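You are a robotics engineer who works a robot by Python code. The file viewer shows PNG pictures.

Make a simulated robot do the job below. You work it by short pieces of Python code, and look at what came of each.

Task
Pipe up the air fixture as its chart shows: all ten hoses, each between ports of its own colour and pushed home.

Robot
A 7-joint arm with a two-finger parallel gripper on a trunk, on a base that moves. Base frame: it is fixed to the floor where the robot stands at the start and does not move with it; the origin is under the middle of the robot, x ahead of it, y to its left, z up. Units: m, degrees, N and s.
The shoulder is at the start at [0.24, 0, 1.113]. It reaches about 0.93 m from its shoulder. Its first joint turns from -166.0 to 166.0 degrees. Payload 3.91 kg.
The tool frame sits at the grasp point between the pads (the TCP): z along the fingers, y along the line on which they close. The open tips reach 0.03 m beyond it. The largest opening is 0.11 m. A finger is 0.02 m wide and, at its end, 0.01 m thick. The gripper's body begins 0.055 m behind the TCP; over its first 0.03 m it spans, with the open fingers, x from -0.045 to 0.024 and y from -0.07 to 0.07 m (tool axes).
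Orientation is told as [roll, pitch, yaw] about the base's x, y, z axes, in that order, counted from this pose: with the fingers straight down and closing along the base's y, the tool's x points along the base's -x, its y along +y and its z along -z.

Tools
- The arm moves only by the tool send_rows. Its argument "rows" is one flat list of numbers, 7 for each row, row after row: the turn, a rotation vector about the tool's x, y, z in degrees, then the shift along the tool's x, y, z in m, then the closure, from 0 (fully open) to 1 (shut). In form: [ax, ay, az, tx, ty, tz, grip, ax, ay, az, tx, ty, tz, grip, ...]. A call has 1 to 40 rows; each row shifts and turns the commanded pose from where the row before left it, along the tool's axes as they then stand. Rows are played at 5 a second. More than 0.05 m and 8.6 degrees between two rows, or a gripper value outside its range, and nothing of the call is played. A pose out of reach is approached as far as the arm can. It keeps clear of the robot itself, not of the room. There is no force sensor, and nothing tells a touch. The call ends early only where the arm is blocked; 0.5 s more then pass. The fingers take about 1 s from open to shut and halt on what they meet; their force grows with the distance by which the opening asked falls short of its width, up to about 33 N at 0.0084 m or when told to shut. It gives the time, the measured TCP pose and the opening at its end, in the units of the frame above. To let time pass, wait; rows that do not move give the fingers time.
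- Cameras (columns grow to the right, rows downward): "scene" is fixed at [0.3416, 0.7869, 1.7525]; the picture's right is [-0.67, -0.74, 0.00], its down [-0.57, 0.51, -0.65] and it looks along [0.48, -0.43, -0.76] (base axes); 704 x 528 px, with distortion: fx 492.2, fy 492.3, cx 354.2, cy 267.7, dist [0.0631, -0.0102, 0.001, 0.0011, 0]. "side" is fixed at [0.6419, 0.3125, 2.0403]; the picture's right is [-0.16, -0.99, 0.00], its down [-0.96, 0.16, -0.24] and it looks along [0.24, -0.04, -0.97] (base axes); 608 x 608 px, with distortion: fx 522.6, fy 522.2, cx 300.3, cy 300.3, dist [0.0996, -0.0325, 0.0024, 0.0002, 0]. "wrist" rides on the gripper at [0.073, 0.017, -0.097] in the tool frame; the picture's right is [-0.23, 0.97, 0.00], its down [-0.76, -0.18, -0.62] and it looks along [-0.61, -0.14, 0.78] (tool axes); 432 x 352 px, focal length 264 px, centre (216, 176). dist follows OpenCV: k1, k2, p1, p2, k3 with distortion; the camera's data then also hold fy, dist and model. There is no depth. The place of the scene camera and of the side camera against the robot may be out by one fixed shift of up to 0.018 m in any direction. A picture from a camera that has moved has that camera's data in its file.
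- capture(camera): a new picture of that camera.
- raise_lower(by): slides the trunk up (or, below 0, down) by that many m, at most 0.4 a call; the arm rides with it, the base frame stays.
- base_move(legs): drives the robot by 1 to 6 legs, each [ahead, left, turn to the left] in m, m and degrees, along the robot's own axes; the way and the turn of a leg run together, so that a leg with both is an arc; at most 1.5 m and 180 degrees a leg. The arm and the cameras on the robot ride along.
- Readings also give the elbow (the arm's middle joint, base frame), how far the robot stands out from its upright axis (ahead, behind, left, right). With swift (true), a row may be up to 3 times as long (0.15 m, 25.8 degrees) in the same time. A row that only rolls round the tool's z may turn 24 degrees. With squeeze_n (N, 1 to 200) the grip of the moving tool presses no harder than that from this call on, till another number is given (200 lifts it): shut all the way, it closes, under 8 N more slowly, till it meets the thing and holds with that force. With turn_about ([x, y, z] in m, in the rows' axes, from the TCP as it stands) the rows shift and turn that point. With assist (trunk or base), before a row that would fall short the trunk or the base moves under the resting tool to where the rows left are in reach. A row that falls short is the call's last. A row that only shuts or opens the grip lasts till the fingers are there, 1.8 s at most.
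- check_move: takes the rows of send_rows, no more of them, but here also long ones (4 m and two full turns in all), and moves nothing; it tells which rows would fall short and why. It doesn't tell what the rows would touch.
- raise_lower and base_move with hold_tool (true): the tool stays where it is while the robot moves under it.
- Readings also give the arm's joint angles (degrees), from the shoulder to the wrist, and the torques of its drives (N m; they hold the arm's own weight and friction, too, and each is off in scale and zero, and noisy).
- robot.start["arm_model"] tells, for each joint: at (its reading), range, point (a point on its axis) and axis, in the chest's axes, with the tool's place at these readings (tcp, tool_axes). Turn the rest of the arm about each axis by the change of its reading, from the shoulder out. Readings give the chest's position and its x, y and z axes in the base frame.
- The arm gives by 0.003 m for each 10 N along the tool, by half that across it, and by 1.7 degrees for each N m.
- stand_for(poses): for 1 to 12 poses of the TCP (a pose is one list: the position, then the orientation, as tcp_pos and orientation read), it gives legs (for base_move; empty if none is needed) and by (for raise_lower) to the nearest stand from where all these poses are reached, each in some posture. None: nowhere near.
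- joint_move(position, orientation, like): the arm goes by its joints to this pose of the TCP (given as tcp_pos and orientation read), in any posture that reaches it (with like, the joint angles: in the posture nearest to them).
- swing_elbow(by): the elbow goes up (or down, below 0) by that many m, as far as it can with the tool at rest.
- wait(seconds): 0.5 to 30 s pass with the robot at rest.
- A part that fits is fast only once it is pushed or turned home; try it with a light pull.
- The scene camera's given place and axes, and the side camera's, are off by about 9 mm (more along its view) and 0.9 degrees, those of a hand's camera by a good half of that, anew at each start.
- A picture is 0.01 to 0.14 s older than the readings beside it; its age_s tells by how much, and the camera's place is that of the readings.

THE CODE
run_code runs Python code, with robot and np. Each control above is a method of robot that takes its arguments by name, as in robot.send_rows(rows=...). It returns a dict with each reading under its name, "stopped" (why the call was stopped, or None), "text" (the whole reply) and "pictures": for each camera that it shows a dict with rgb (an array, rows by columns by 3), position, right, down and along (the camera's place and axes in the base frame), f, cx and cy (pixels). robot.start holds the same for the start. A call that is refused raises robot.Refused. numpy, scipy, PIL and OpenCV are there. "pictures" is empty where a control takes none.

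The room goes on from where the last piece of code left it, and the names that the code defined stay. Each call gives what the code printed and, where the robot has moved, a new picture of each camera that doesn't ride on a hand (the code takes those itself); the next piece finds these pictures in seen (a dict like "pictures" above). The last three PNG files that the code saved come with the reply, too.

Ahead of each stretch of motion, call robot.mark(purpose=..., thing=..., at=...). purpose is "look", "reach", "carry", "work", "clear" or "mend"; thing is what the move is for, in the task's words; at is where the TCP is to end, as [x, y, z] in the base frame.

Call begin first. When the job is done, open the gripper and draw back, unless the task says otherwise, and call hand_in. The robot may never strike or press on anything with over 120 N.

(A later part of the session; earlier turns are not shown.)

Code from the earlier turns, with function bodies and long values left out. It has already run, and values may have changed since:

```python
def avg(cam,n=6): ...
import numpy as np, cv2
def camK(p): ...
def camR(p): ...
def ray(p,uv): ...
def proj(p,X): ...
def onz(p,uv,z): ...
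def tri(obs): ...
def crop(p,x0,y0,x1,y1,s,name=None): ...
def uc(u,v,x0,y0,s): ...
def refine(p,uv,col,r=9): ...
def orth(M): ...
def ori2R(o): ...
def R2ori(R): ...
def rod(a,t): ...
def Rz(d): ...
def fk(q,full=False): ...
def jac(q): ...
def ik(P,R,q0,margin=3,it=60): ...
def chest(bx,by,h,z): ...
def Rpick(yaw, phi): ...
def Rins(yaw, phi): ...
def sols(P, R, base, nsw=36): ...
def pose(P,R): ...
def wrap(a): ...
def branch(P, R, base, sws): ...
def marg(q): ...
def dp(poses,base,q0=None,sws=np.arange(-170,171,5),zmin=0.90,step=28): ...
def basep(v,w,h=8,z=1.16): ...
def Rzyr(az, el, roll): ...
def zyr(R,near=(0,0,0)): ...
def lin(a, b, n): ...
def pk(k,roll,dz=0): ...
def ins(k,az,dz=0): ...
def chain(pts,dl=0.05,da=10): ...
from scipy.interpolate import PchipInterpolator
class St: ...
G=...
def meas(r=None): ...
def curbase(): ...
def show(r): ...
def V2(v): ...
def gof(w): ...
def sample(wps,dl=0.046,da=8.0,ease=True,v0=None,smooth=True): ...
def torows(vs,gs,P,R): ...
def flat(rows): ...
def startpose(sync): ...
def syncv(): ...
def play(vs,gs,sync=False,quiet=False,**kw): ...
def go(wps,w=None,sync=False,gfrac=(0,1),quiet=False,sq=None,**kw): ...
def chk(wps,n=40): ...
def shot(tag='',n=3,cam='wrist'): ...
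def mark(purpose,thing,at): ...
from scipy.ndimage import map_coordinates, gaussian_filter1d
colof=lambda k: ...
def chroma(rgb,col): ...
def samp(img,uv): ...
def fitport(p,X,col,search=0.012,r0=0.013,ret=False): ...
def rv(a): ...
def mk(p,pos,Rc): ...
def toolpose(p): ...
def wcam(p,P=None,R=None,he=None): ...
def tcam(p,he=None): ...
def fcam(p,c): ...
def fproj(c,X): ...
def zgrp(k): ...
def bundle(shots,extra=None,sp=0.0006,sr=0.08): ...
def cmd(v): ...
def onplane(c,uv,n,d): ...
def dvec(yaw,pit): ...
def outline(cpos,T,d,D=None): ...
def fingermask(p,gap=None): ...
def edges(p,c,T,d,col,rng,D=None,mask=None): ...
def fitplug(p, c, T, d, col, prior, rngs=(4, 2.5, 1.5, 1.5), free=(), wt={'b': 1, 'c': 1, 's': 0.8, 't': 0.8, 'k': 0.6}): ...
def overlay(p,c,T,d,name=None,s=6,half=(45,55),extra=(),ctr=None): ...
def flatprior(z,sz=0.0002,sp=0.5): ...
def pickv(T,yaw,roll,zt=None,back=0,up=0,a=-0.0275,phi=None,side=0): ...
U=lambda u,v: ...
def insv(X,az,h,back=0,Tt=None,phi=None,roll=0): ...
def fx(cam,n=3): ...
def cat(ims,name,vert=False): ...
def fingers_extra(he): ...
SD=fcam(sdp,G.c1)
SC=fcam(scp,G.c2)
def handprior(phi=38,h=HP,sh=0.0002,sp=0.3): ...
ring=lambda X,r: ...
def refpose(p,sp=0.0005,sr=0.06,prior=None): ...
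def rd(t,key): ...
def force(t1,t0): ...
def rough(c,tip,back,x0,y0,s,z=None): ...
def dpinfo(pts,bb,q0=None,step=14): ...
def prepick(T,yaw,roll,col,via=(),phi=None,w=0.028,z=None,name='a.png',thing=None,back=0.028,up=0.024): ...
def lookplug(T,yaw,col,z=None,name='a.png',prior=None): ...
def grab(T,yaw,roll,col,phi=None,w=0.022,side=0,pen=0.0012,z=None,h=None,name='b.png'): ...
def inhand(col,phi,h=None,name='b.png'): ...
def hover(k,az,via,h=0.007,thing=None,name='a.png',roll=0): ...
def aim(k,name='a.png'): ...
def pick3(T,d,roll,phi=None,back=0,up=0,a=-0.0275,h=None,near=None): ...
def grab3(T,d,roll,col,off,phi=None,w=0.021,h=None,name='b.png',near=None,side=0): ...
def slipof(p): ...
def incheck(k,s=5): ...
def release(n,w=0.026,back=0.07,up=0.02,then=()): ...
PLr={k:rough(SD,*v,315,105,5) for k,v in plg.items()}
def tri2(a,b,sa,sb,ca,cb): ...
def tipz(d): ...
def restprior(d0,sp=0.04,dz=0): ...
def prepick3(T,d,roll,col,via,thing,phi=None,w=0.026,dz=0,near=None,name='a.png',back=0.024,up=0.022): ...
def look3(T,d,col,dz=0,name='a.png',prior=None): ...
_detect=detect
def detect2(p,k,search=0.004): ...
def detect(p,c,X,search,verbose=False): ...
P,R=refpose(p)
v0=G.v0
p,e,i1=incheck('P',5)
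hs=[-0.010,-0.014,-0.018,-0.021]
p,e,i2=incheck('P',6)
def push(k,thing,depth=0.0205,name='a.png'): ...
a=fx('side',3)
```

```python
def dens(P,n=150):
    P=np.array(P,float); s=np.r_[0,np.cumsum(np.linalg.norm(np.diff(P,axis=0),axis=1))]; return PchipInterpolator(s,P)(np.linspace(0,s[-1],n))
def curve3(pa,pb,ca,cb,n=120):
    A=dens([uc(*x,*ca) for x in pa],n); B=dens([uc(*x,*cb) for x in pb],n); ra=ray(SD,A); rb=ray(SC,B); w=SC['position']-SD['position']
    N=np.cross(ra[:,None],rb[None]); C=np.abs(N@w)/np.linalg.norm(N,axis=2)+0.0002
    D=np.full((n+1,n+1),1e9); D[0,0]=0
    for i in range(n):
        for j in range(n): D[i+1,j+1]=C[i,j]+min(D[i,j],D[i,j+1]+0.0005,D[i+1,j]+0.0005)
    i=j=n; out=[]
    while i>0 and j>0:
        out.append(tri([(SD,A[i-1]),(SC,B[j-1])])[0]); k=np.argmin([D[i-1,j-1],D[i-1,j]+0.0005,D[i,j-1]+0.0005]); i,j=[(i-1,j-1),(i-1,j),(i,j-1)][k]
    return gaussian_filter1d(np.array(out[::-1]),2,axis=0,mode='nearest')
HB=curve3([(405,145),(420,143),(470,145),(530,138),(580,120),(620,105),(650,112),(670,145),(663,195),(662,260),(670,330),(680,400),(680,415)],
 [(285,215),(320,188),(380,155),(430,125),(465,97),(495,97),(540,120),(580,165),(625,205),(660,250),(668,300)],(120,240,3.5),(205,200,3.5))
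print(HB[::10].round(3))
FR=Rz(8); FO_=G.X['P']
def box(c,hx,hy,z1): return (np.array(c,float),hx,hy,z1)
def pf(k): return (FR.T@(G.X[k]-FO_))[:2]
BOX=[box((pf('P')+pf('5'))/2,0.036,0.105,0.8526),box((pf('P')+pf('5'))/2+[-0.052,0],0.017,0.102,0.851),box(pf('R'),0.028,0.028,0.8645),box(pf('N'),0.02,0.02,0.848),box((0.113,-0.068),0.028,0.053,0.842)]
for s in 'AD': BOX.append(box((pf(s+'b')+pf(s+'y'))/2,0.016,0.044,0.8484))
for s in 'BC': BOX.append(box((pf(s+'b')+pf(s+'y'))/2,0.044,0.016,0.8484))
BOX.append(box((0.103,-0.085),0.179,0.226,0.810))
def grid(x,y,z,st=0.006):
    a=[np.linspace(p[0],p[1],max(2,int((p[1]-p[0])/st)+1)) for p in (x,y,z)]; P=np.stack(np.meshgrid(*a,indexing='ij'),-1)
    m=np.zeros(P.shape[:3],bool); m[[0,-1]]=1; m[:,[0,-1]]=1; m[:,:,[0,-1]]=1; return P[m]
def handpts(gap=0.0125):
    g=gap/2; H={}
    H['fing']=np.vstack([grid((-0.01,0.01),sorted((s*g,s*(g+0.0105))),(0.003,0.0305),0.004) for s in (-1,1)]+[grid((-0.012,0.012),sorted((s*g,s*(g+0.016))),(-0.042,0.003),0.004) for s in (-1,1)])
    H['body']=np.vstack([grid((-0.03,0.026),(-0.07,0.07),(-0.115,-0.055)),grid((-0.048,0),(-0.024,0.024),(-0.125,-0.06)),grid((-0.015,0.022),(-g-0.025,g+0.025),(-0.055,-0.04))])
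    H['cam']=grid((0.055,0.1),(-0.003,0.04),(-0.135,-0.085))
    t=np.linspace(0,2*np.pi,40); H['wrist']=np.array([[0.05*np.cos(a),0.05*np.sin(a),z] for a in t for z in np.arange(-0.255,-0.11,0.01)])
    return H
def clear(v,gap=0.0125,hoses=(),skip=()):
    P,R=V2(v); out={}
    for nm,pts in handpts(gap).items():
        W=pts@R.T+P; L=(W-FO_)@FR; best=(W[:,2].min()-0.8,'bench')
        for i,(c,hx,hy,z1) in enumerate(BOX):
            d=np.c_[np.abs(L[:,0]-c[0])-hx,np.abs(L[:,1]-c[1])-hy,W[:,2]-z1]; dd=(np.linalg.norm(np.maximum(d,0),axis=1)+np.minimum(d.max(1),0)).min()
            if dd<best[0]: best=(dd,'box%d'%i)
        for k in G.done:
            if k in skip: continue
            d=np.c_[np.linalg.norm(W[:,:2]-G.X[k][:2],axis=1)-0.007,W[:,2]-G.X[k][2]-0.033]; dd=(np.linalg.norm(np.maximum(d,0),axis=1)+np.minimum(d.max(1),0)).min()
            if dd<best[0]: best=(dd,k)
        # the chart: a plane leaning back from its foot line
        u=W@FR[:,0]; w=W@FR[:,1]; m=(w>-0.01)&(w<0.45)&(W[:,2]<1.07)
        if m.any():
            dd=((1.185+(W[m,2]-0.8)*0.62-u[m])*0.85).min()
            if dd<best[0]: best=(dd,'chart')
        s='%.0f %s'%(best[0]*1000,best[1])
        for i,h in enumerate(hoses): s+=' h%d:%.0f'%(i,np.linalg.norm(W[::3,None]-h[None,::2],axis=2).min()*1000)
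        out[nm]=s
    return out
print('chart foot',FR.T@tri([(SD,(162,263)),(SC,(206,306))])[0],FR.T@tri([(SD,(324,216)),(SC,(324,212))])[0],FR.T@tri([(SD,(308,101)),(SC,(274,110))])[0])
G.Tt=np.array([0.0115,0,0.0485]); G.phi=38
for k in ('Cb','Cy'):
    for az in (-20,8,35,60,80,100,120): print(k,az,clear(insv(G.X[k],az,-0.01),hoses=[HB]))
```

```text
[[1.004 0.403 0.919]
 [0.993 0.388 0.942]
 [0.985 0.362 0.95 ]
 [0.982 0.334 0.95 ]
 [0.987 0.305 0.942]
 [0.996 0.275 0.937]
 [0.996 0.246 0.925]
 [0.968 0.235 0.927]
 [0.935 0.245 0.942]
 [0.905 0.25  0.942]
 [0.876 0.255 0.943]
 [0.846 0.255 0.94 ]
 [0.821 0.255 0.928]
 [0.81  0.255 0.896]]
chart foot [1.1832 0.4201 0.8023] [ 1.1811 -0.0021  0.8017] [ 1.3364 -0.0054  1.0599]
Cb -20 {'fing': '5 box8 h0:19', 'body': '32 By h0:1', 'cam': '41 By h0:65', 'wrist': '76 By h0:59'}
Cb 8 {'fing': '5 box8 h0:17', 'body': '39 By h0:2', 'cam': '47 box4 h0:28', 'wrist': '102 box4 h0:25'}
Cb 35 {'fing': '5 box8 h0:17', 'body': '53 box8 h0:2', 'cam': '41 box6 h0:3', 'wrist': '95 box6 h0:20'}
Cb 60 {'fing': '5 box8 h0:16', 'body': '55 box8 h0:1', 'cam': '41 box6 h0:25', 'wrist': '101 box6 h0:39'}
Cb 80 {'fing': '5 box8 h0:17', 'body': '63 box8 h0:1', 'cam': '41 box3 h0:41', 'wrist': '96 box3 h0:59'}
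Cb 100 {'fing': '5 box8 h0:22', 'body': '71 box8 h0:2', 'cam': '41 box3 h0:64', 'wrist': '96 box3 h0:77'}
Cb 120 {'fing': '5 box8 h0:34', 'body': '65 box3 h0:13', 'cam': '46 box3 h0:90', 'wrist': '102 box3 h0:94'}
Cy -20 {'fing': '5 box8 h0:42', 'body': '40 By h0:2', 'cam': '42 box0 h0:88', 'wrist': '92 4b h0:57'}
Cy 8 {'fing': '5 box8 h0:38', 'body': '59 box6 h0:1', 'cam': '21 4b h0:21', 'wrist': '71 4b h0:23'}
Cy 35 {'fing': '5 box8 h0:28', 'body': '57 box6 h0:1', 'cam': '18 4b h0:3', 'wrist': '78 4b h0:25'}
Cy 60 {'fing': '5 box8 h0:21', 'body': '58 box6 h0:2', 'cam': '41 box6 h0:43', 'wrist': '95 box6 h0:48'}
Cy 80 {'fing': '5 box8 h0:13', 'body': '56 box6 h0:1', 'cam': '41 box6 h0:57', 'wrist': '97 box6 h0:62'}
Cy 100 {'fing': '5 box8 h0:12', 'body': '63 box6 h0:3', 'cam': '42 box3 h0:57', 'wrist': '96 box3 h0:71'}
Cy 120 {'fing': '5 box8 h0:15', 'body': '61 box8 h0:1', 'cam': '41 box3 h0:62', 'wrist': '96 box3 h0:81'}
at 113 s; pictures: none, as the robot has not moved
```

```python
a=fx('side',4)
PLr['Br1']=rough(a,(442,1010),(520,999),315,105,4.5); PLr['Br2']=rough(a,(445,1044),(522,1039),315,105,4.5); print(PLr['Br1'],PLr['Br2'])
SW=np.arange(-170,171,10)
def m1(v,bb,wb=None):
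    o=branch(*V2(v),bb,SW)
    if o is None: return -99
    q,E=o; m=marg(q); m[...,3]*=2; m=np.minimum(m.min(-1),((E[:,2]-0.95)*400)[:,None])
    m=np.where((q[...,5]<0)&(q[...,2]>0),m,-99)
    return m.max()
tail=lambda x,y,yaw,pit=-15: pick3(np.array([x,y,0.803]),dvec(np.radians(yaw),np.radians(pit)),180)
OPS={'Br':pickv(*PLr['Br1'],180),'Yr1':pickv(*PLr['Yr1'],180),'G':pickv(*PLr['G2'],180),'Yf1':pickv(*PLr['Yf1b'],180),
'Cb90':insv(G.X['Cb'],90,0),'Cy70':insv(G.X['Cy'],70,0),'N':insv(G.X['N'],40,0),'Db':insv(G.X['Db'],50,0),'1b':insv(G.X['1b'],15,0),'3y':insv(G.X['3y'],10,0),'5':insv(G.X['5'],30,0),
'tC':tail(1.08,0.07,-75),'tC2':tail(1.0,0.07,-120),'tN':tail(1.05,-0.06,-80),'tD':tail(0.9,-0.06,-110),'tD2':tail(0.98,-0.04,-40)}
print('v    w   ',' '.join('%4s'%k for k in OPS))
for v in (0.1,0.18,0.26,0.34):
    for w in (-0.35,-0.25,-0.15,-0.05,0.05):
        bb=basep(v,w,0,1.13); print('%.2f %5.2f'%(v,w),' '.join('%4.0f'%m1(x,bb) for x in OPS.values()))
```

```text
(array([0.8454, 0.006 , 0.8058]), 88.70890618084931) (array([0.8272, 0.0086, 0.8058]), 84.36078184761814)
v    w      Br  Yr1    G  Yf1 Cb90 Cy70    N   Db   1b   3y    5   tC  tC2   tN   tD  tD2
0.10 -0.35   22   38   29  -99  -99  -99   44   42   45   45   42  -99  -99  -99   12   44
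0.10 -0.25   17   38   30  -99  -99   44   45   39   45   42   39  -99  -99  -99   26   34
0.10 -0.15   15   39   31  -99  -99   39   43   35   41   39   39  -99  -99   36   32   23
0.10 -0.05   15   41   32  -99   36   34   40   31   39   39   37  -99  -99   40   34    9
0.10  0.05   15   38   32  -99   29   29   36   26   39   30   28  -99  -99   41   40   10
0.18 -0.35   19   37   33  -99  -99   44   44   40   44   44   40  -99  -99   30   25   43
0.18 -0.25   14   37   35  -99   38   40   41   39   43   40   39  -99  -99   39   30   29
0.18 -0.15   14   35   37  -99   31   33   39   32   40   39   31   35  -99   44   37   14
0.18 -0.05   15   34   37  -99   29   31   36   29   39   29   11   42   20   44   41   13
0.18  0.05   15   35   37  -99   23   25   32   22   27    6    1   44   25   44   44   28
0.26 -0.35   15   36   37  -99   40   44   41   39   45   39   34  -99  -99   35   31   41
0.26 -0.25   11   32   37  -99   34   39   39   39   40   31   31   33   16   44   35   26
0.26 -0.15   12   28   37  -99   27   32   39   28   34   28   12   43   24   44   37    5
0.26 -0.05   14   28   37  -99   25   27   31   21   33   12  -11   44   29   44   43   24
0.26  0.05   15   29   35  -99   20   23   29   21    7  -14  -24   44   35   37   43   34
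0.34 -0.35    8   30   36   13   37   41   39   39   40   30   24   30   16   38   29   42
0.34 -0.25    6   24   33   22   32   39   39   22   30   23   21   37   25   43   35   25
0.34 -0.15   11   21   33   28   24   31   37    3   23   17   -2   44   31   43   40   10
0.34 -0.05   13   22   30   29   23   25   28   -6   21    1  -29   43   35   40   40   13
0.34  0.05   14   23   19   32   17   21   24   -2   -8  -29  -47   41   36   28   40   16
at 113 s; pictures: none, as the robot has not moved
```

```python
b0=curbase(); q0=np.array(G.r['joint angles']); T,yaw=PLr['Br2']
def seqBr(): return [pickv(T,yaw,180,back=0.06,up=0.14),pickv(T,yaw,180,back=0.04),pickv(T,yaw,180),pickv(T,yaw,180,up=0.08),[0.98,-0.06,1.25,60,30,110],[1.08,-0.02,1.24,65,35,50],[1.09,0.08,1.10,80,45,20],insv(G.X['Cb'],90,0.10),insv(G.X['Cb'],90,-0.02)]
for v,w in [(0.2,-0.28),(0.23,-0.3),(0.25,-0.25),(0.27,-0.33)]:
    for z in (1.05,1.11,1.16):
        bb=basep(v,w,0,z); sh=np.array([bb[0]-b0[0],bb[1]-b0[1],z-b0[3],0,0,0])
        print(v,w,z,np.round(bb[:2],3),dpinfo([G.v+sh]+seqBr(),bb,q0))
```

```text
0.2 -0.28 1.05 [ 0.237 -0.249] m 2 at 31/53 [-72, 121, 73, 113, -69, -110, 26]
0.2 -0.28 1.11 [ 0.237 -0.249] m 4 at 10/53 [-74, 113, 100, 142, -58, -90, -30]
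0.2 -0.28 1.16 [ 0.237 -0.249] m 6 at 9/53 [-73, 112, 104, 142, -53, -87, -39]
0.23 -0.3 1.05 [ 0.27  -0.265] m 2 at 12/53 [-79, 116, 92, 145, -66, -96, -14]
0.23 -0.3 1.11 [ 0.27  -0.265] m 2 at 12/53 [-74, 118, 101, 145, -61, -92, -20]
0.23 -0.3 1.16 [ 0.27  -0.265] m 3 at 12/53 [-71, 116, 108, 145, -56, -92, -24]
0.25 -0.25 1.05 [ 0.282 -0.213] m -2 at 33/53 [-68, 122, 62, 109, -68, -116, 19]
0.25 -0.25 1.11 [ 0.282 -0.213] m -1 at 32/53 [-73, 124, 72, 122, -73, -109, 11]
0.25 -0.25 1.16 [ 0.282 -0.213] m -0 at 34/53 [-70, 124, 77, 118, -69, -105, -4]
0.27 -0.33 1.05 [ 0.313 -0.289] m -8 at 20/53 [-83, 104, 95, 150, -66, -120, 34]
0.27 -0.33 1.11 [ 0.313 -0.289] m -9 at 19/53 [-81, 103, 98, 151, -65, -121, 31]
0.27 -0.33 1.16 [ 0.313 -0.289] m -7 at 19/53 [-78, 100, 109, 149, -57, -119, 27]
at 113 s; pictures: none, as the robot has not moved
```

```python
def seqBr(): return [pickv(T,yaw,180,back=0.045,up=0.07),pickv(T,yaw,180,back=0.04),pickv(T,yaw,180),pickv(T,yaw,180,up=0.05),[0.97,0.0,1.08,55,30,130],[1.08,0.0,1.22,55,30,70],[1.10,0.09,1.09,75,42,25],insv(G.X['Cb'],85,0.10),insv(G.X['Cb'],85,-0.02)]
for v,w in [(0.15,-0.15),(0.15,-0.22),(0.18,-0.18),(0.18,-0.25),(0.2,-0.25),(0.2,-0.3)]:
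    for z in (1.0,1.06,1.11):
        bb=basep(v,w,0,z); sh=np.array([bb[0]-b0[0],bb[1]-b0[1],z-b0[3],0,0,0])
        print(v,w,z,np.round(bb[:2],3),dpinfo([[0.88,-0.05,0.97,45,42,110]]+seqBr(),bb))
```

```text
0.15 -0.15 1.0 [ 0.169 -0.128] m 28 at 1/40 [69, 88, -72, 128, 91, -57, 130]
0.15 -0.15 1.06 [ 0.169 -0.128] m 32 at 0/40 [69, 89, -81, 130, 80, -52, 130]
0.15 -0.15 1.11 [ 0.169 -0.128] m 31 at 0/40 [70, 81, -86, 131, 71, -53, 129]
0.15 -0.22 1.0 [ 0.179 -0.197] m 26 at 2/40 [61, 87, -73, 130, 85, -57, 144]
0.15 -0.22 1.06 [ 0.179 -0.197] m 27 at 1/40 [60, 79, -78, 132, 72, -61, 142]
0.15 -0.22 1.11 [ 0.179 -0.197] m 28 at 0/40 [59, 76, -84, 132, 61, -61, 140]
0.18 -0.18 1.0 [ 0.203 -0.153] m 24 at 1/40 [71, 96, -75, 134, 90, -50, 138]
0.18 -0.18 1.06 [ 0.203 -0.153] m 20 at 0/40 [69, 88, -81, 136, 75, -54, 139]
0.18 -0.18 1.11 [ 0.203 -0.153] m 19 at 0/40 [69, 76, -85, 137, 65, -59, 135]
0.18 -0.25 1.0 [ 0.213 -0.223] m 17 at 3/40 [60, 81, -72, 136, 83, -61, 153]
0.18 -0.25 1.06 [ 0.213 -0.223] m 17 at 2/40 [60, 78, -80, 138, 71, -60, 151]
0.18 -0.25 1.11 [ 0.213 -0.223] m 17 at 1/40 [60, 75, -87, 138, 59, -60, 149]
0.2 -0.25 1.0 [ 0.233 -0.22 ] m 14 at 3/40 [67, 99, -79, 139, 89, -43, 157]
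0.2 -0.25 1.06 [ 0.233 -0.22 ] m 10 at 2/40 [63, 82, -82, 141, 71, -56, 155]
0.2 -0.25 1.11 [ 0.233 -0.22 ] m 10 at 1/40 [62, 75, -87, 141, 58, -61, 151]
0.2 -0.3 1.0 [ 0.24  -0.269] m 4 at 19/40 [47, 119, -78, 115, 95, -31, 160]
0.2 -0.3 1.06 [ 0.24  -0.269] m 7 at 3/40 [-84, 110, 94, 141, -56, -96, 17]
0.2 -0.3 1.11 [ 0.24  -0.269] m 9 at 2/40 [-84, 107, 101, 141, -47, -90, 10]
at 113 s; pictures: none, as the robot has not moved
```

```python
def dpl(pts,bb):
    ps=chain(pts); m,path=dp(ps,bb,sws=np.arange(-170,1,5))
    if m<-50: return 'fail'
    mm=marg(path).min(1); i=mm.argmin(); return 'm %.0f at %d/%d %s'%(m,i,len(ps),path[i].round().astype(int).tolist())
for v,w in [(0.15,-0.15),(0.17,-0.2),(0.18,-0.25),(0.21,-0.15),(0.21,-0.22)]:
    for z in (1.05,1.11,1.16):
        bb=basep(v,w,0,z)
        print(v,w,z,np.round(bb[:2],3),dpl([[0.90,-0.03,0.95,55,42,130]]+seqBr(),bb))
```

```text
0.15 -0.15 1.05 [ 0.169 -0.128] m 5 at 14/38 [-51, 118, 101, 118, -70, -106, 23]
0.15 -0.15 1.11 [ 0.169 -0.128] m 8 at 24/38 [-40, 115, 88, 77, -54, -97, -16]
0.15 -0.15 1.16 [ 0.169 -0.128] m 11 at 15/38 [-47, 112, 111, 116, -59, -101, 13]
0.17 -0.2 1.05 [ 0.196 -0.174] m 4 at 14/38 [-60, 119, 99, 123, -67, -103, 25]
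0.17 -0.2 1.11 [ 0.196 -0.174] m 8 at 14/38 [-57, 115, 108, 124, -62, -102, 20]
0.17 -0.2 1.16 [ 0.196 -0.174] m 11 at 13/38 [-52, 108, 118, 123, -60, -103, 16]
0.18 -0.25 1.05 [ 0.213 -0.223] m 6 at 6/38 [-58, 115, 107, 133, -76, -108, 25]
0.18 -0.25 1.11 [ 0.213 -0.223] m 9 at 6/38 [-52, 114, 119, 131, -73, -102, 18]
0.18 -0.25 1.16 [ 0.213 -0.223] m 12 at 14/38 [-62, 111, 114, 125, -53, -98, 19]
0.21 -0.15 1.05 [ 0.229 -0.119] m 3 at 21/38 [-54, 120, 82, 102, -62, -104, -1]
0.21 -0.15 1.11 [ 0.229 -0.119] m 6 at 15/38 [-54, 118, 102, 127, -65, -106, 11]
0.21 -0.15 1.16 [ 0.229 -0.119] m 8 at 14/38 [-46, 115, 117, 128, -66, -102, 4]
0.21 -0.22 1.05 [ 0.239 -0.189] m 4 at 6/38 [-54, 116, 107, 137, -82, -110, 17]
0.21 -0.22 1.11 [ 0.239 -0.189] m 8 at 14/38 [-64, 111, 103, 132, -59, -107, 20]
0.21 -0.22 1.16 [ 0.239 -0.189] m 10 at 24/38 [-57, 113, 86, 98, -53, -96, -22]
at 113 s; pictures: none, as the robot has not moved
```

```python
mark('reach','blue hose',pickv(T,yaw,180))
def shifted(r):
    G.r=r; P,R=meas(); vz=zyr(R,G.v[3:]); G.v=np.r_[P-G.off,vz]; show(r); print(r['robot x, y, heading'],r['chest position'],r['trunk travel left (down, up)'])
G.off=np.array([0.002,-0.0005,0.0015])
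shifted(robot.raise_lower(by=0.05))
shifted(robot.base_move(legs=[[0.18,-0.475,0]]))
print(chk([[0.90,-0.06,0.97,50,43,110]]+seqBr())[0])
```

```text
t 114.0 tcp [0.7152, 0.3754, 1.0028] ori [-0.1, -37.9, 15.1] gap 0.0243 q [-82.9, 77.7, 84.4, 135.5, -50.8, -86.0, -63.6] stop None
[0.0316, 0.252, 0.2] [0.1691, 0.2489, 1.1614] [-0.676, 0.006]
t 118.4 tcp [0.8976, -0.0954, 1.0045] ori [-0.1, -38.0, 15.2] gap 0.0243 q [-82.8, 77.7, 84.3, 135.4, -50.9, -86.1, -63.6] stop None
[0.2136, -0.2223, 0.5] [0.3521, -0.2219, 1.1622] [-0.678, 0.005]
every row is in reach
at 118 s; pictures: scene, side
```

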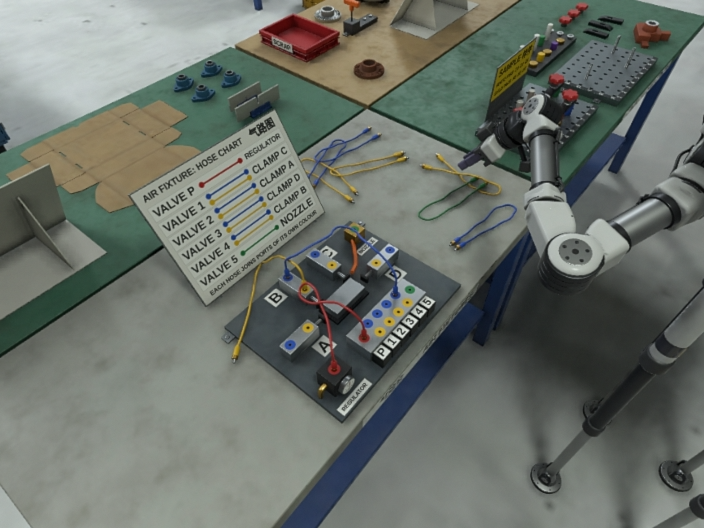

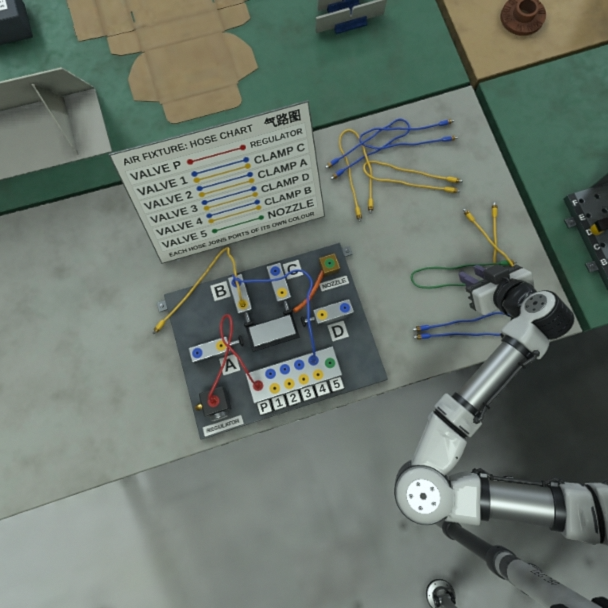

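```python
T,yaw=prepick(*PLr['Br2'],180,'b',[[0.89,-0.07,0.97,50,43,110]],thing='blue hose',back=0.036,up=0.02,w=0.016)
crop(G.pre,130,40,300,230,5,'b.png')
```

```text
t 123.2 tcp [0.8206, -0.074, 0.8472] ori [-0.3, 52.1, -95.8] gap 0.0164 q [-47.9, 99.9, 129.7, 123.6, -60.3, -102.0, 14.9] stop None
   rows 21 err mm [ 3.4 -2.1  1.9] deg [0.12 0.17 0.08]
plug [0.8255 0.0123 0.8059] yaw 86.0 {'b': (17, -0.24), 'c': (8, -0.13), 's': (5, 0.21), 't': (9, 0.04), 'k': (6, -0.42)} | free fit z 0.8100 pitch -2.6 | pose-cmd [ 3.9 -2.5  2.8]
at 123 s; pictures: scene, side, a.png, b.png
```

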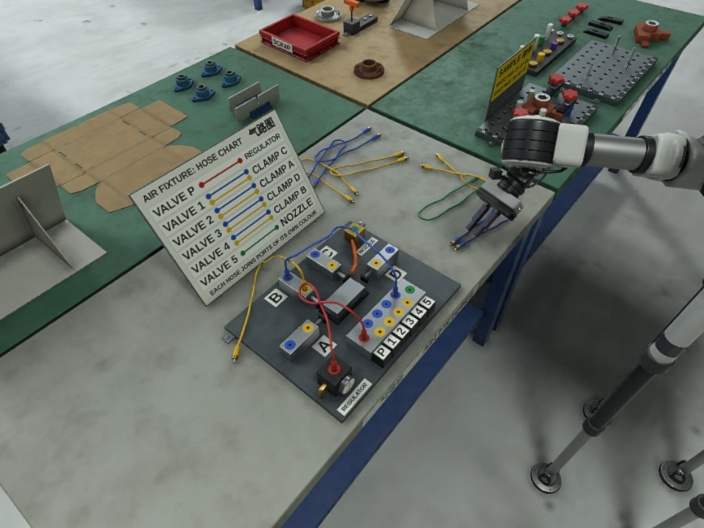

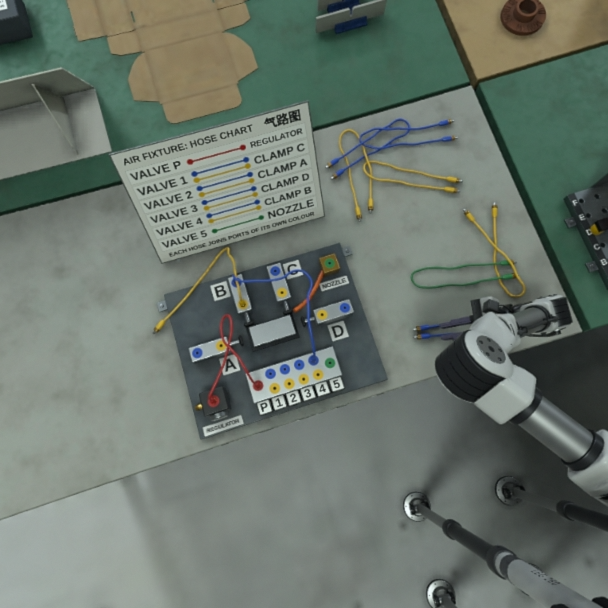

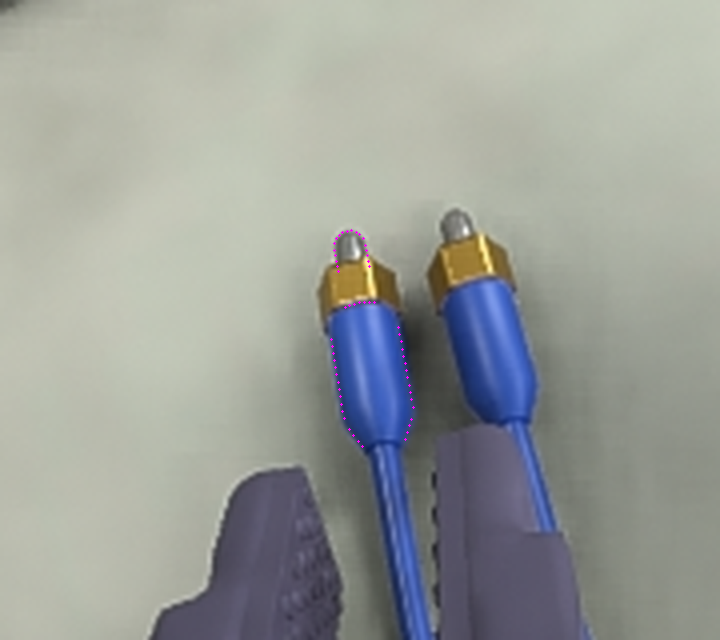

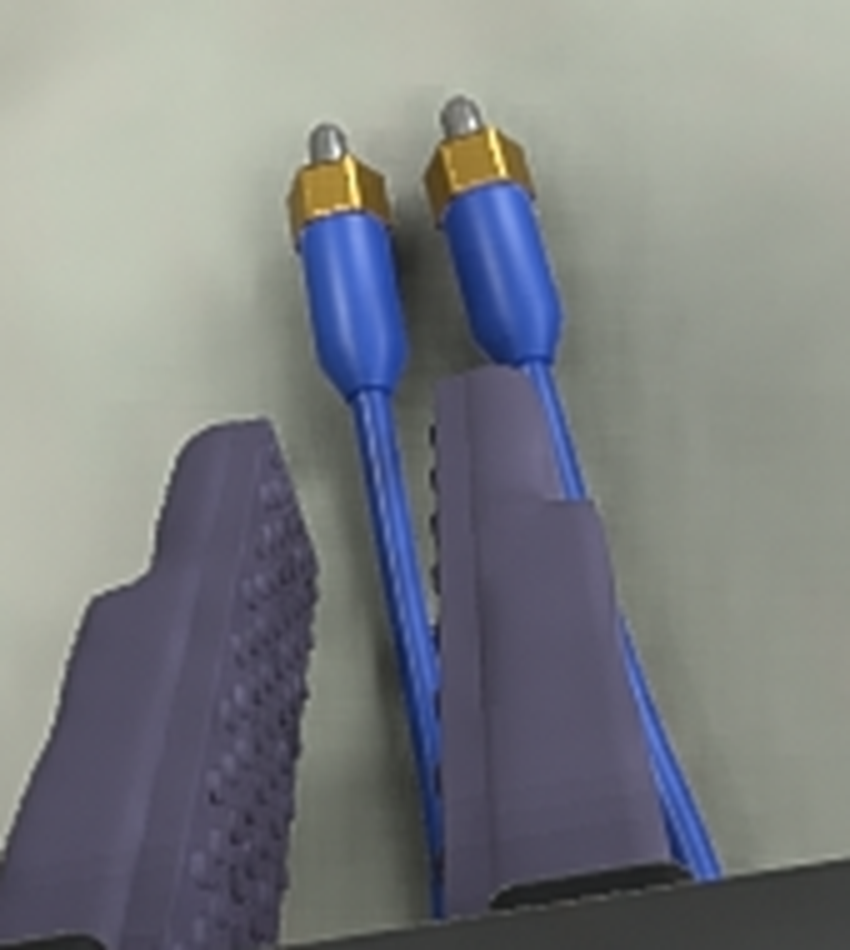

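```python
off=np.array([0.0037,-0.0024,0.0024]); 
def c_(v): v=v.copy(); v[:3]-=off; return v
vA=c_(pickv(T,yaw,180,zt=0.8001,back=0.029,up=0.010)); vB=c_(pickv(T,yaw,180,zt=0.8001,back=0.026,up=0.0012))
play([vA,vB,vB],[gof(0.012),gof(0.012),gof(0.030)])
p=shot('mid',n=2); print((toolpose(p)[0]-G.v[:3])*1000)
t,d,_,info=fitplug(p,wcam(p),T,dvec(np.radians(yaw),0),'b',lambda tt,dd:np.array([(tt[2]-0.806)/0.01,dd[2]/0.02])); print(t,info)
overlay(p,wcam(p),t,d,'a.png',s=4,half=(90,80))
```

```text
t 124.3 tcp [0.8201, -0.0576, 0.8263] ori [-0.2, 52.0, -93.9] gap 0.0304 q [-49.0, 98.1, 131.9, 121.4, -58.2, -100.4, 14.7] stop None
   rows 3 err mm [ 3.3 -1.1  0.7] deg [0.01 0.12 0.25]
[ 3.1625 -1.3276  1.222 ]
[0.826  0.0114 0.8061] {'b': (24, -0.05), 'c': (8, 0.07), 's': (6, 0.09), 't': (9, -0.0), 'k': (7, -0.02)}
at 124 s; pictures: scene, side, a.png
```

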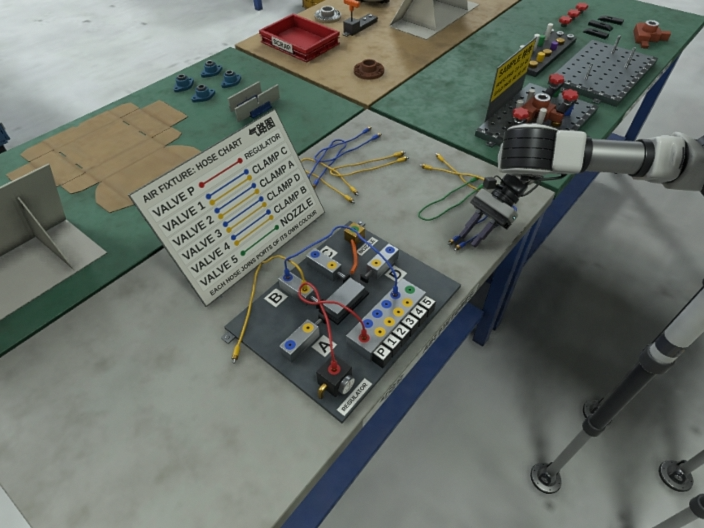

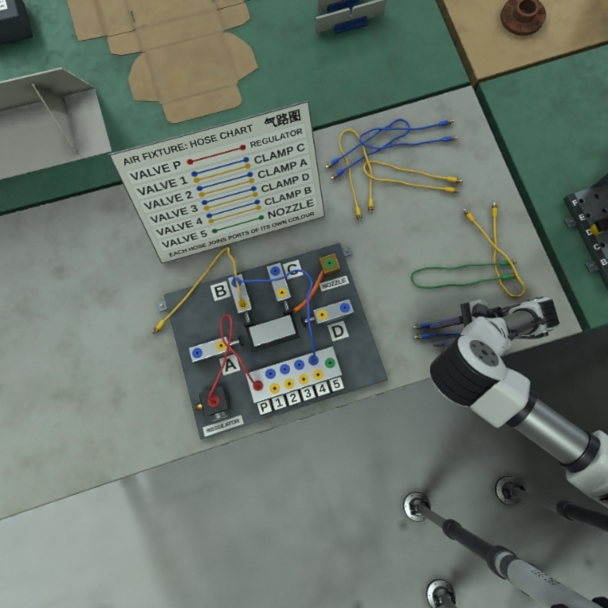

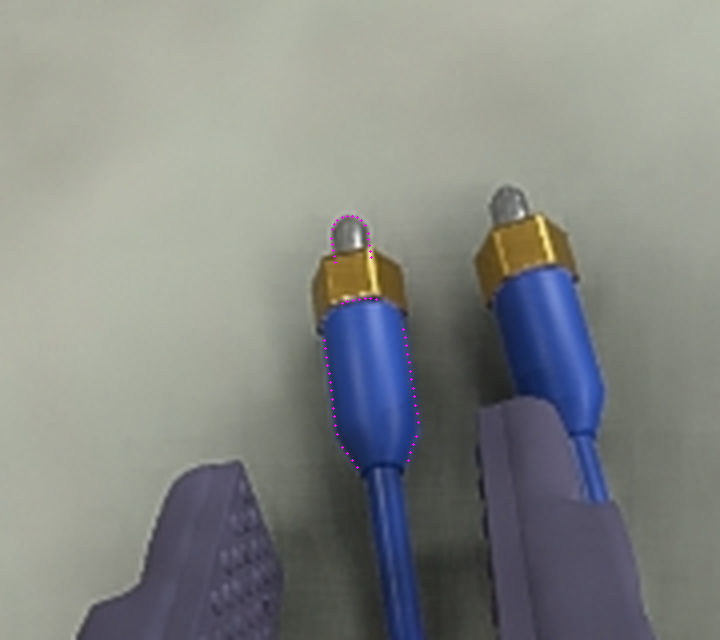

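```python
off=np.array([0.0032,-0.0014,0.0013]); yaw=float(np.degrees(np.arctan2(d[1],d[0])))
vs=[c_(pickv(t,yaw,180,zt=0.8001,back=b_,up=u_)) for b_,u_ in ((0.017,0.001),(0.007,0.0005),(0,-0.001),(0,-0.001))]
play(vs,[gof(0.021),gof(0.019),gof(0.019),1.0]); ok=inhand('b',38,name='a.png'); print(ok)
G.off=np.array([0.002,-0.001,0.002])
via=[G.v+[0.005,-0.005,0.06,0,0,0],[0.95,-0.04,1.10,50,30,135],[1.06,-0.03,1.26,45,26,75],[1.11,0.0,1.19,62,36,35],[1.10,0.12,1.07,80,46,10],cmd(insv(G.X['Cb'],90,0.10,back=0.02))]
print(chk(via+[insv(G.X['Cb'],90,-0.02)])[0]); print(dpinfo([G.v]+via+[insv(G.X['Cb'],90,-0.02)],curbase(),np.array(G.r['joint angles'])))
```

```text
t 126.0 tcp [0.8214, -0.0333, 0.8261] ori [-0.1, 52.0, -93.5] gap 0.0124 q [-51.5, 99.2, 132.9, 120.4, -56.6, -98.1, 16.9] stop None
   rows 4 err mm [ 1.5 -0.9  1.6] deg [0.   0.06 0.23]
in hand [11.429  -0.1908 48.8193] a 27.6 dy -0.013 {'b': (0, None), 'c': (4, 0.04), 's': (8, 0.0), 't': (9, 0.13), 'k': (7, -0.02)} gap 0.0124 pose-cmd [ 2.3 -0.5  2.2] corner z 0.8000
True
every row is in reach
m 12 at 0/31 [-50, 100, 134, 121, -57, -97, 15]
at 126 s; pictures: scene, side, a.png
```

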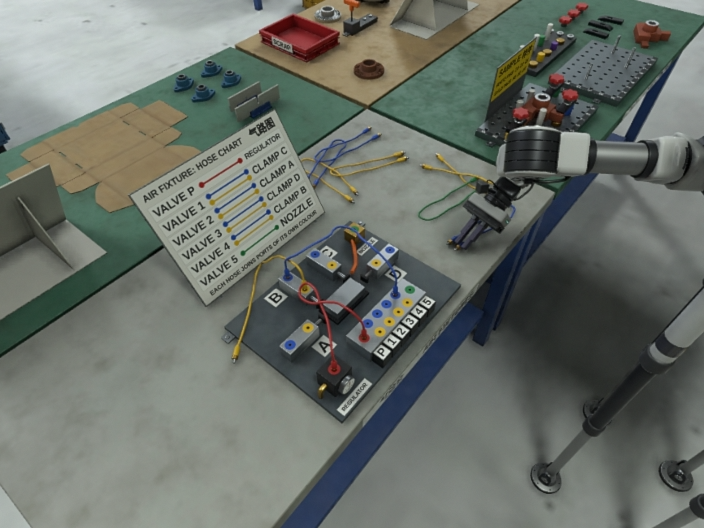

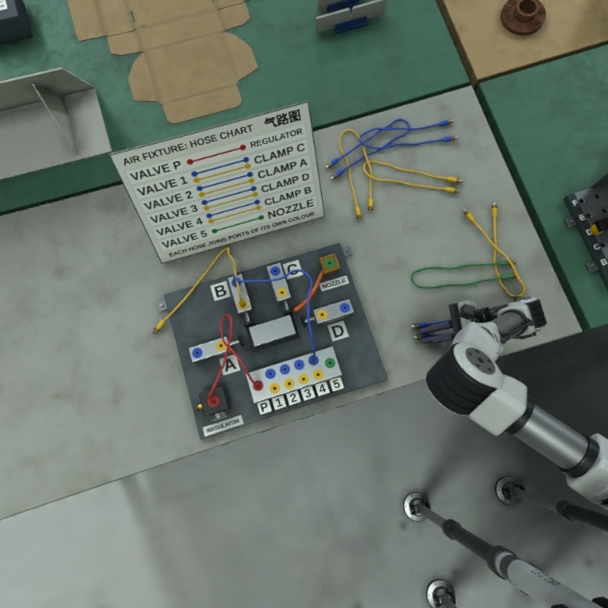

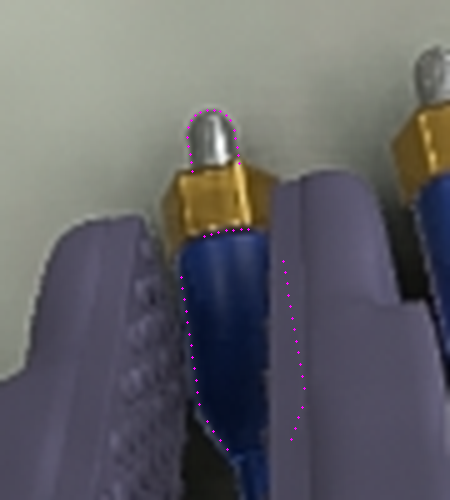

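```python
def detect(p,c,X,search,verbose=False): detect2(p,p['tag'].replace('hov','').replace('in',''),0.008 if 'hov' in p['tag'] else search)
via=[G.v+[0.005,-0.005,0.06,0,0,0],[0.95,-0.04,1.10,50,30,135],[1.04,-0.04,1.26,45,26,75],[1.08,-0.01,1.19,62,36,35],[1.08,0.12,1.07,80,46,10],cmd(insv(G.X['Cb'],95,0.09,back=0.02))]
p=hover('Cb',95,via,h=0.009,thing='blue hose to clamp C')
a=fx('side',1); b=fx('scene',1)
cat([crop(a,230,180,450,380,3.5),crop(b,270,140,490,340,3.5)],'b.png')
```

```text
t 133.0 tcp [1.0315, 0.2904, 0.8985] ori [0.1, -37.9, 94.9] gap 0.0124 q [-47.0, 76.0, 68.3, 29.9, -27.2, -79.6, -79.4] stop None
   rows 33 err mm [-0.2  1.1 -2.4] deg [-0.11  0.07 -0.04]
seen {'Cb': (72, np.float64(11.87)), 'Cy': (72, np.float64(11.93))} pose corr [0.8 0.2 0.5] pose-cmd [ 1.3  1.2 -0.9]
tip-port mm [-0.7   2.1   6.01] slip [-0.26  0.74 -0.53] {'b': (0, None), 'c': (4, -0.03), 's': (3, 0.4), 't': (7, -0.35), 'k': (6, 0.16)}
at 133 s; pictures: scene, side, a.png, b.png
```

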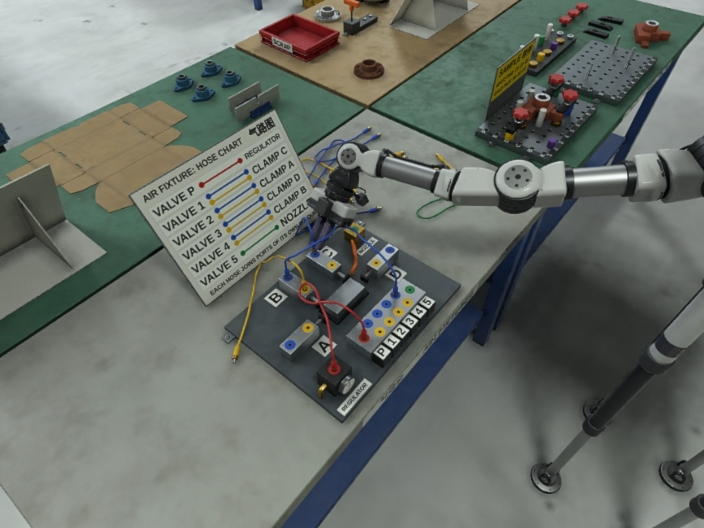

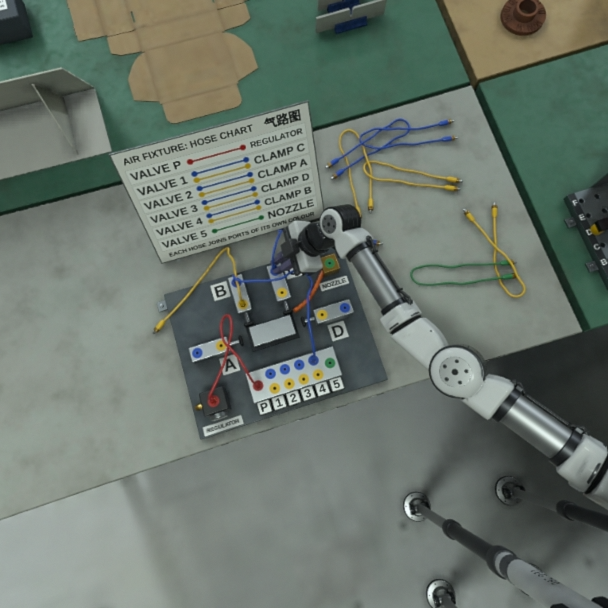

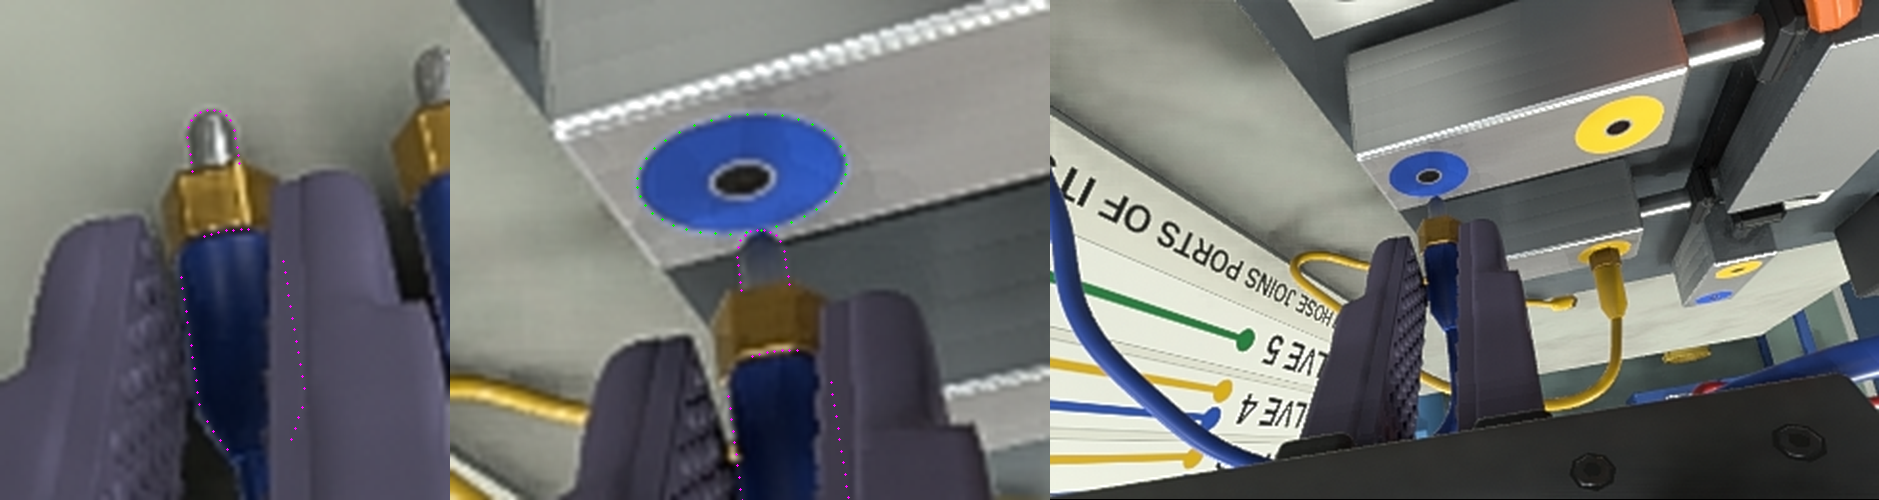

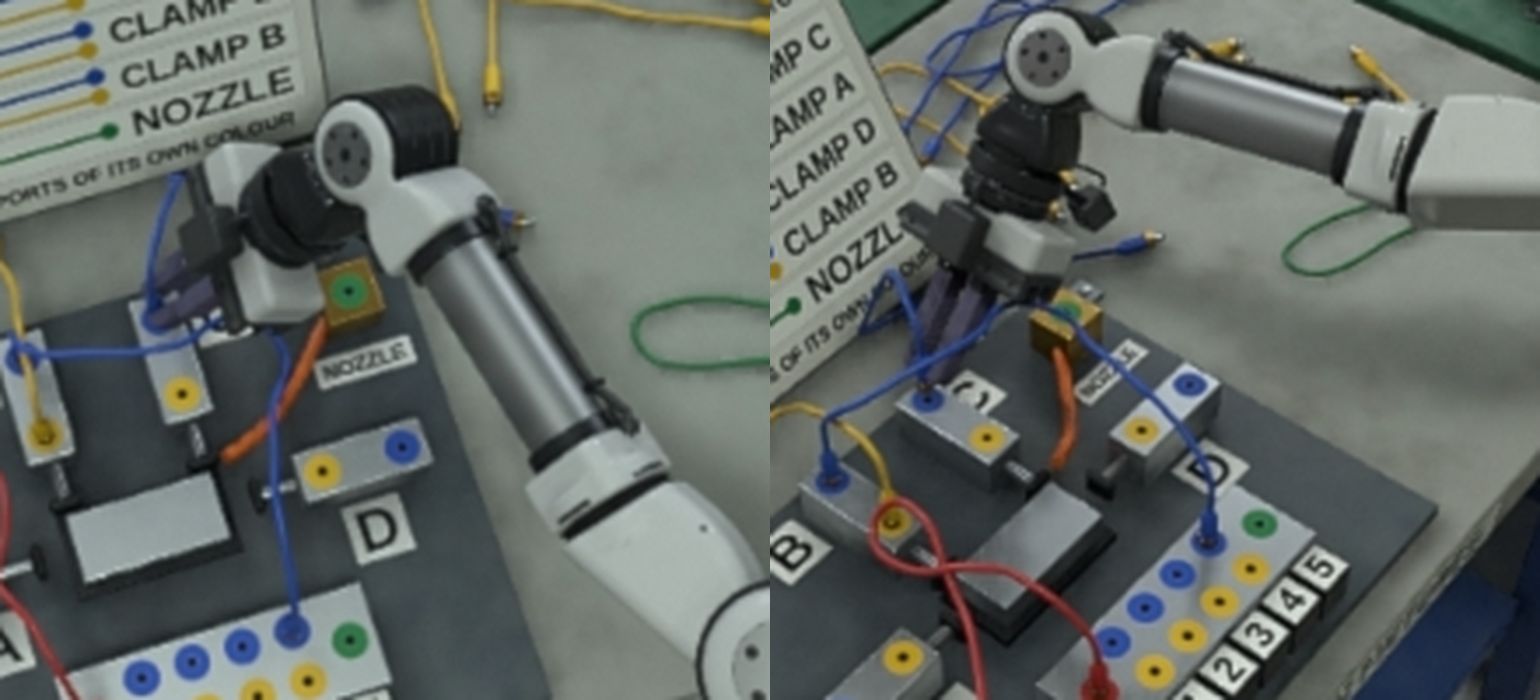

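```python
def reaim(k):
    old=G.shots[-1]; q=robot.capture(camera='wrist')['pictures']['wrist']; dp_=q['position']-old['position']; print('camera moved mm',(dp_*1000).round(1),'image diff',np.abs(q['rgb'].astype(float)-old['rgb']).mean().round(2))
    return q
q=reaim('Cb')
```

```text
camera moved mm [0. 0. 0.] image diff 1.09
at 133 s; pictures: none, as the robot has not moved
```

```python
def push(k,thing,depth=0.0200,name='a.png'):
    hp=G.shots[-1]; bias=0.6*float(np.clip((hp['pose'][0]-G.v[:3])[2]-0.002,-0.0035,0.001))
    v0=G.v.copy(); v0[:3]-=G.e; v0[2]+=bias; G.v0=v0; G.sl0=slipof(hp); print('  slip reading before %.1f bias %.1f'%(G.sl0*1000,bias*1000))
    mark('work',thing,v0[:3]+G.off-[0,0,0.010])
    hs=[0.0045,0.0015,-0.002,-0.006,-0.010,-0.014,-0.018,-depth] if np.linalg.norm(G.e[:2])>0.0015 else [0.002,-0.002,-0.006,-0.010,-0.014,-0.018,-depth]
    if not play([v0+[0,0,h,0,0,0] for h in hs],[1]*len(hs),quiet=True): return False
    p,e,i1=incheck(k,6); G.n=G.hand; print('  hand at %.2f'%(G.hand*1000))
    if G.hand-(G.slip-G.sl0)>-0.0083 and G.col!='y' or G.hand>-0.0085: i1.save(name); print('NOT HOME'); return False
    hs=[G.n-0.003,G.n+0.0015]
    play([v0+[0,0,h,0,0,0] for h in hs],[1]*len(hs),quiet=True)
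    if force(G.log[-1],G.free)[2]>-2.5: play([v0+[0,0,G.n+0.003,0,0,0]],[1],quiet=True)
    p,e2,i2=incheck(k,6); cat([i1,i2],name); show(G.r); print('  hand at %.2f'%(G.hand*1000))
    ok=G.hand-G.n<0.0009
    if ok: G.done.add(k)
    return ok
ok=push('Cb','blue hose into clamp C'); print(ok)
if ok:
    mark('clear','blue hose at clamp C',G.v0[:3]+[0,-0.05,0.07]); release(G.n,w=0.026,back=0.08,up=0.03)
    a=fx('side',2); b=fx('scene',2)
    cat([crop(a,230,180,450,380,3.5),crop(b,270,140,490,340,3.5)],'b.png')
```

```text
slip reading before -0.6 bias -1.8
  seen 2 tip-port mm [ 0.25  1.96 -9.87] slip mm -2.8 F [-5.8  0.8 15.3] gap 0.0125
  hand at -12.67
  seen 2 tip-port mm [ 0.22  1.3  -9.84] slip mm -2.7 F [-0.4  5.8 -3.4] gap 0.0124
t 135.7 tcp [1.0324, 0.29, 0.8812] ori [0.2, -38.2, 94.8] gap 0.0124 q [-45.4, 75.0, 67.9, 27.0, -26.1, -77.5, -79.8] stop None
  hand at -12.54
True
t 137.8 tcp [1.0413, 0.2382, 0.9744] ori [-0.2, -37.9, 95.1] gap 0.0255 q [-51.1, 78.4, 68.5, 48.1, -28.8, -94.7, -83.8] stop None
   rows 7 err mm [4.6 0.1 0.9] deg [-0.09 -0.17 -0.02]
at 138 s; pictures: scene, side, a.png, b.png
```

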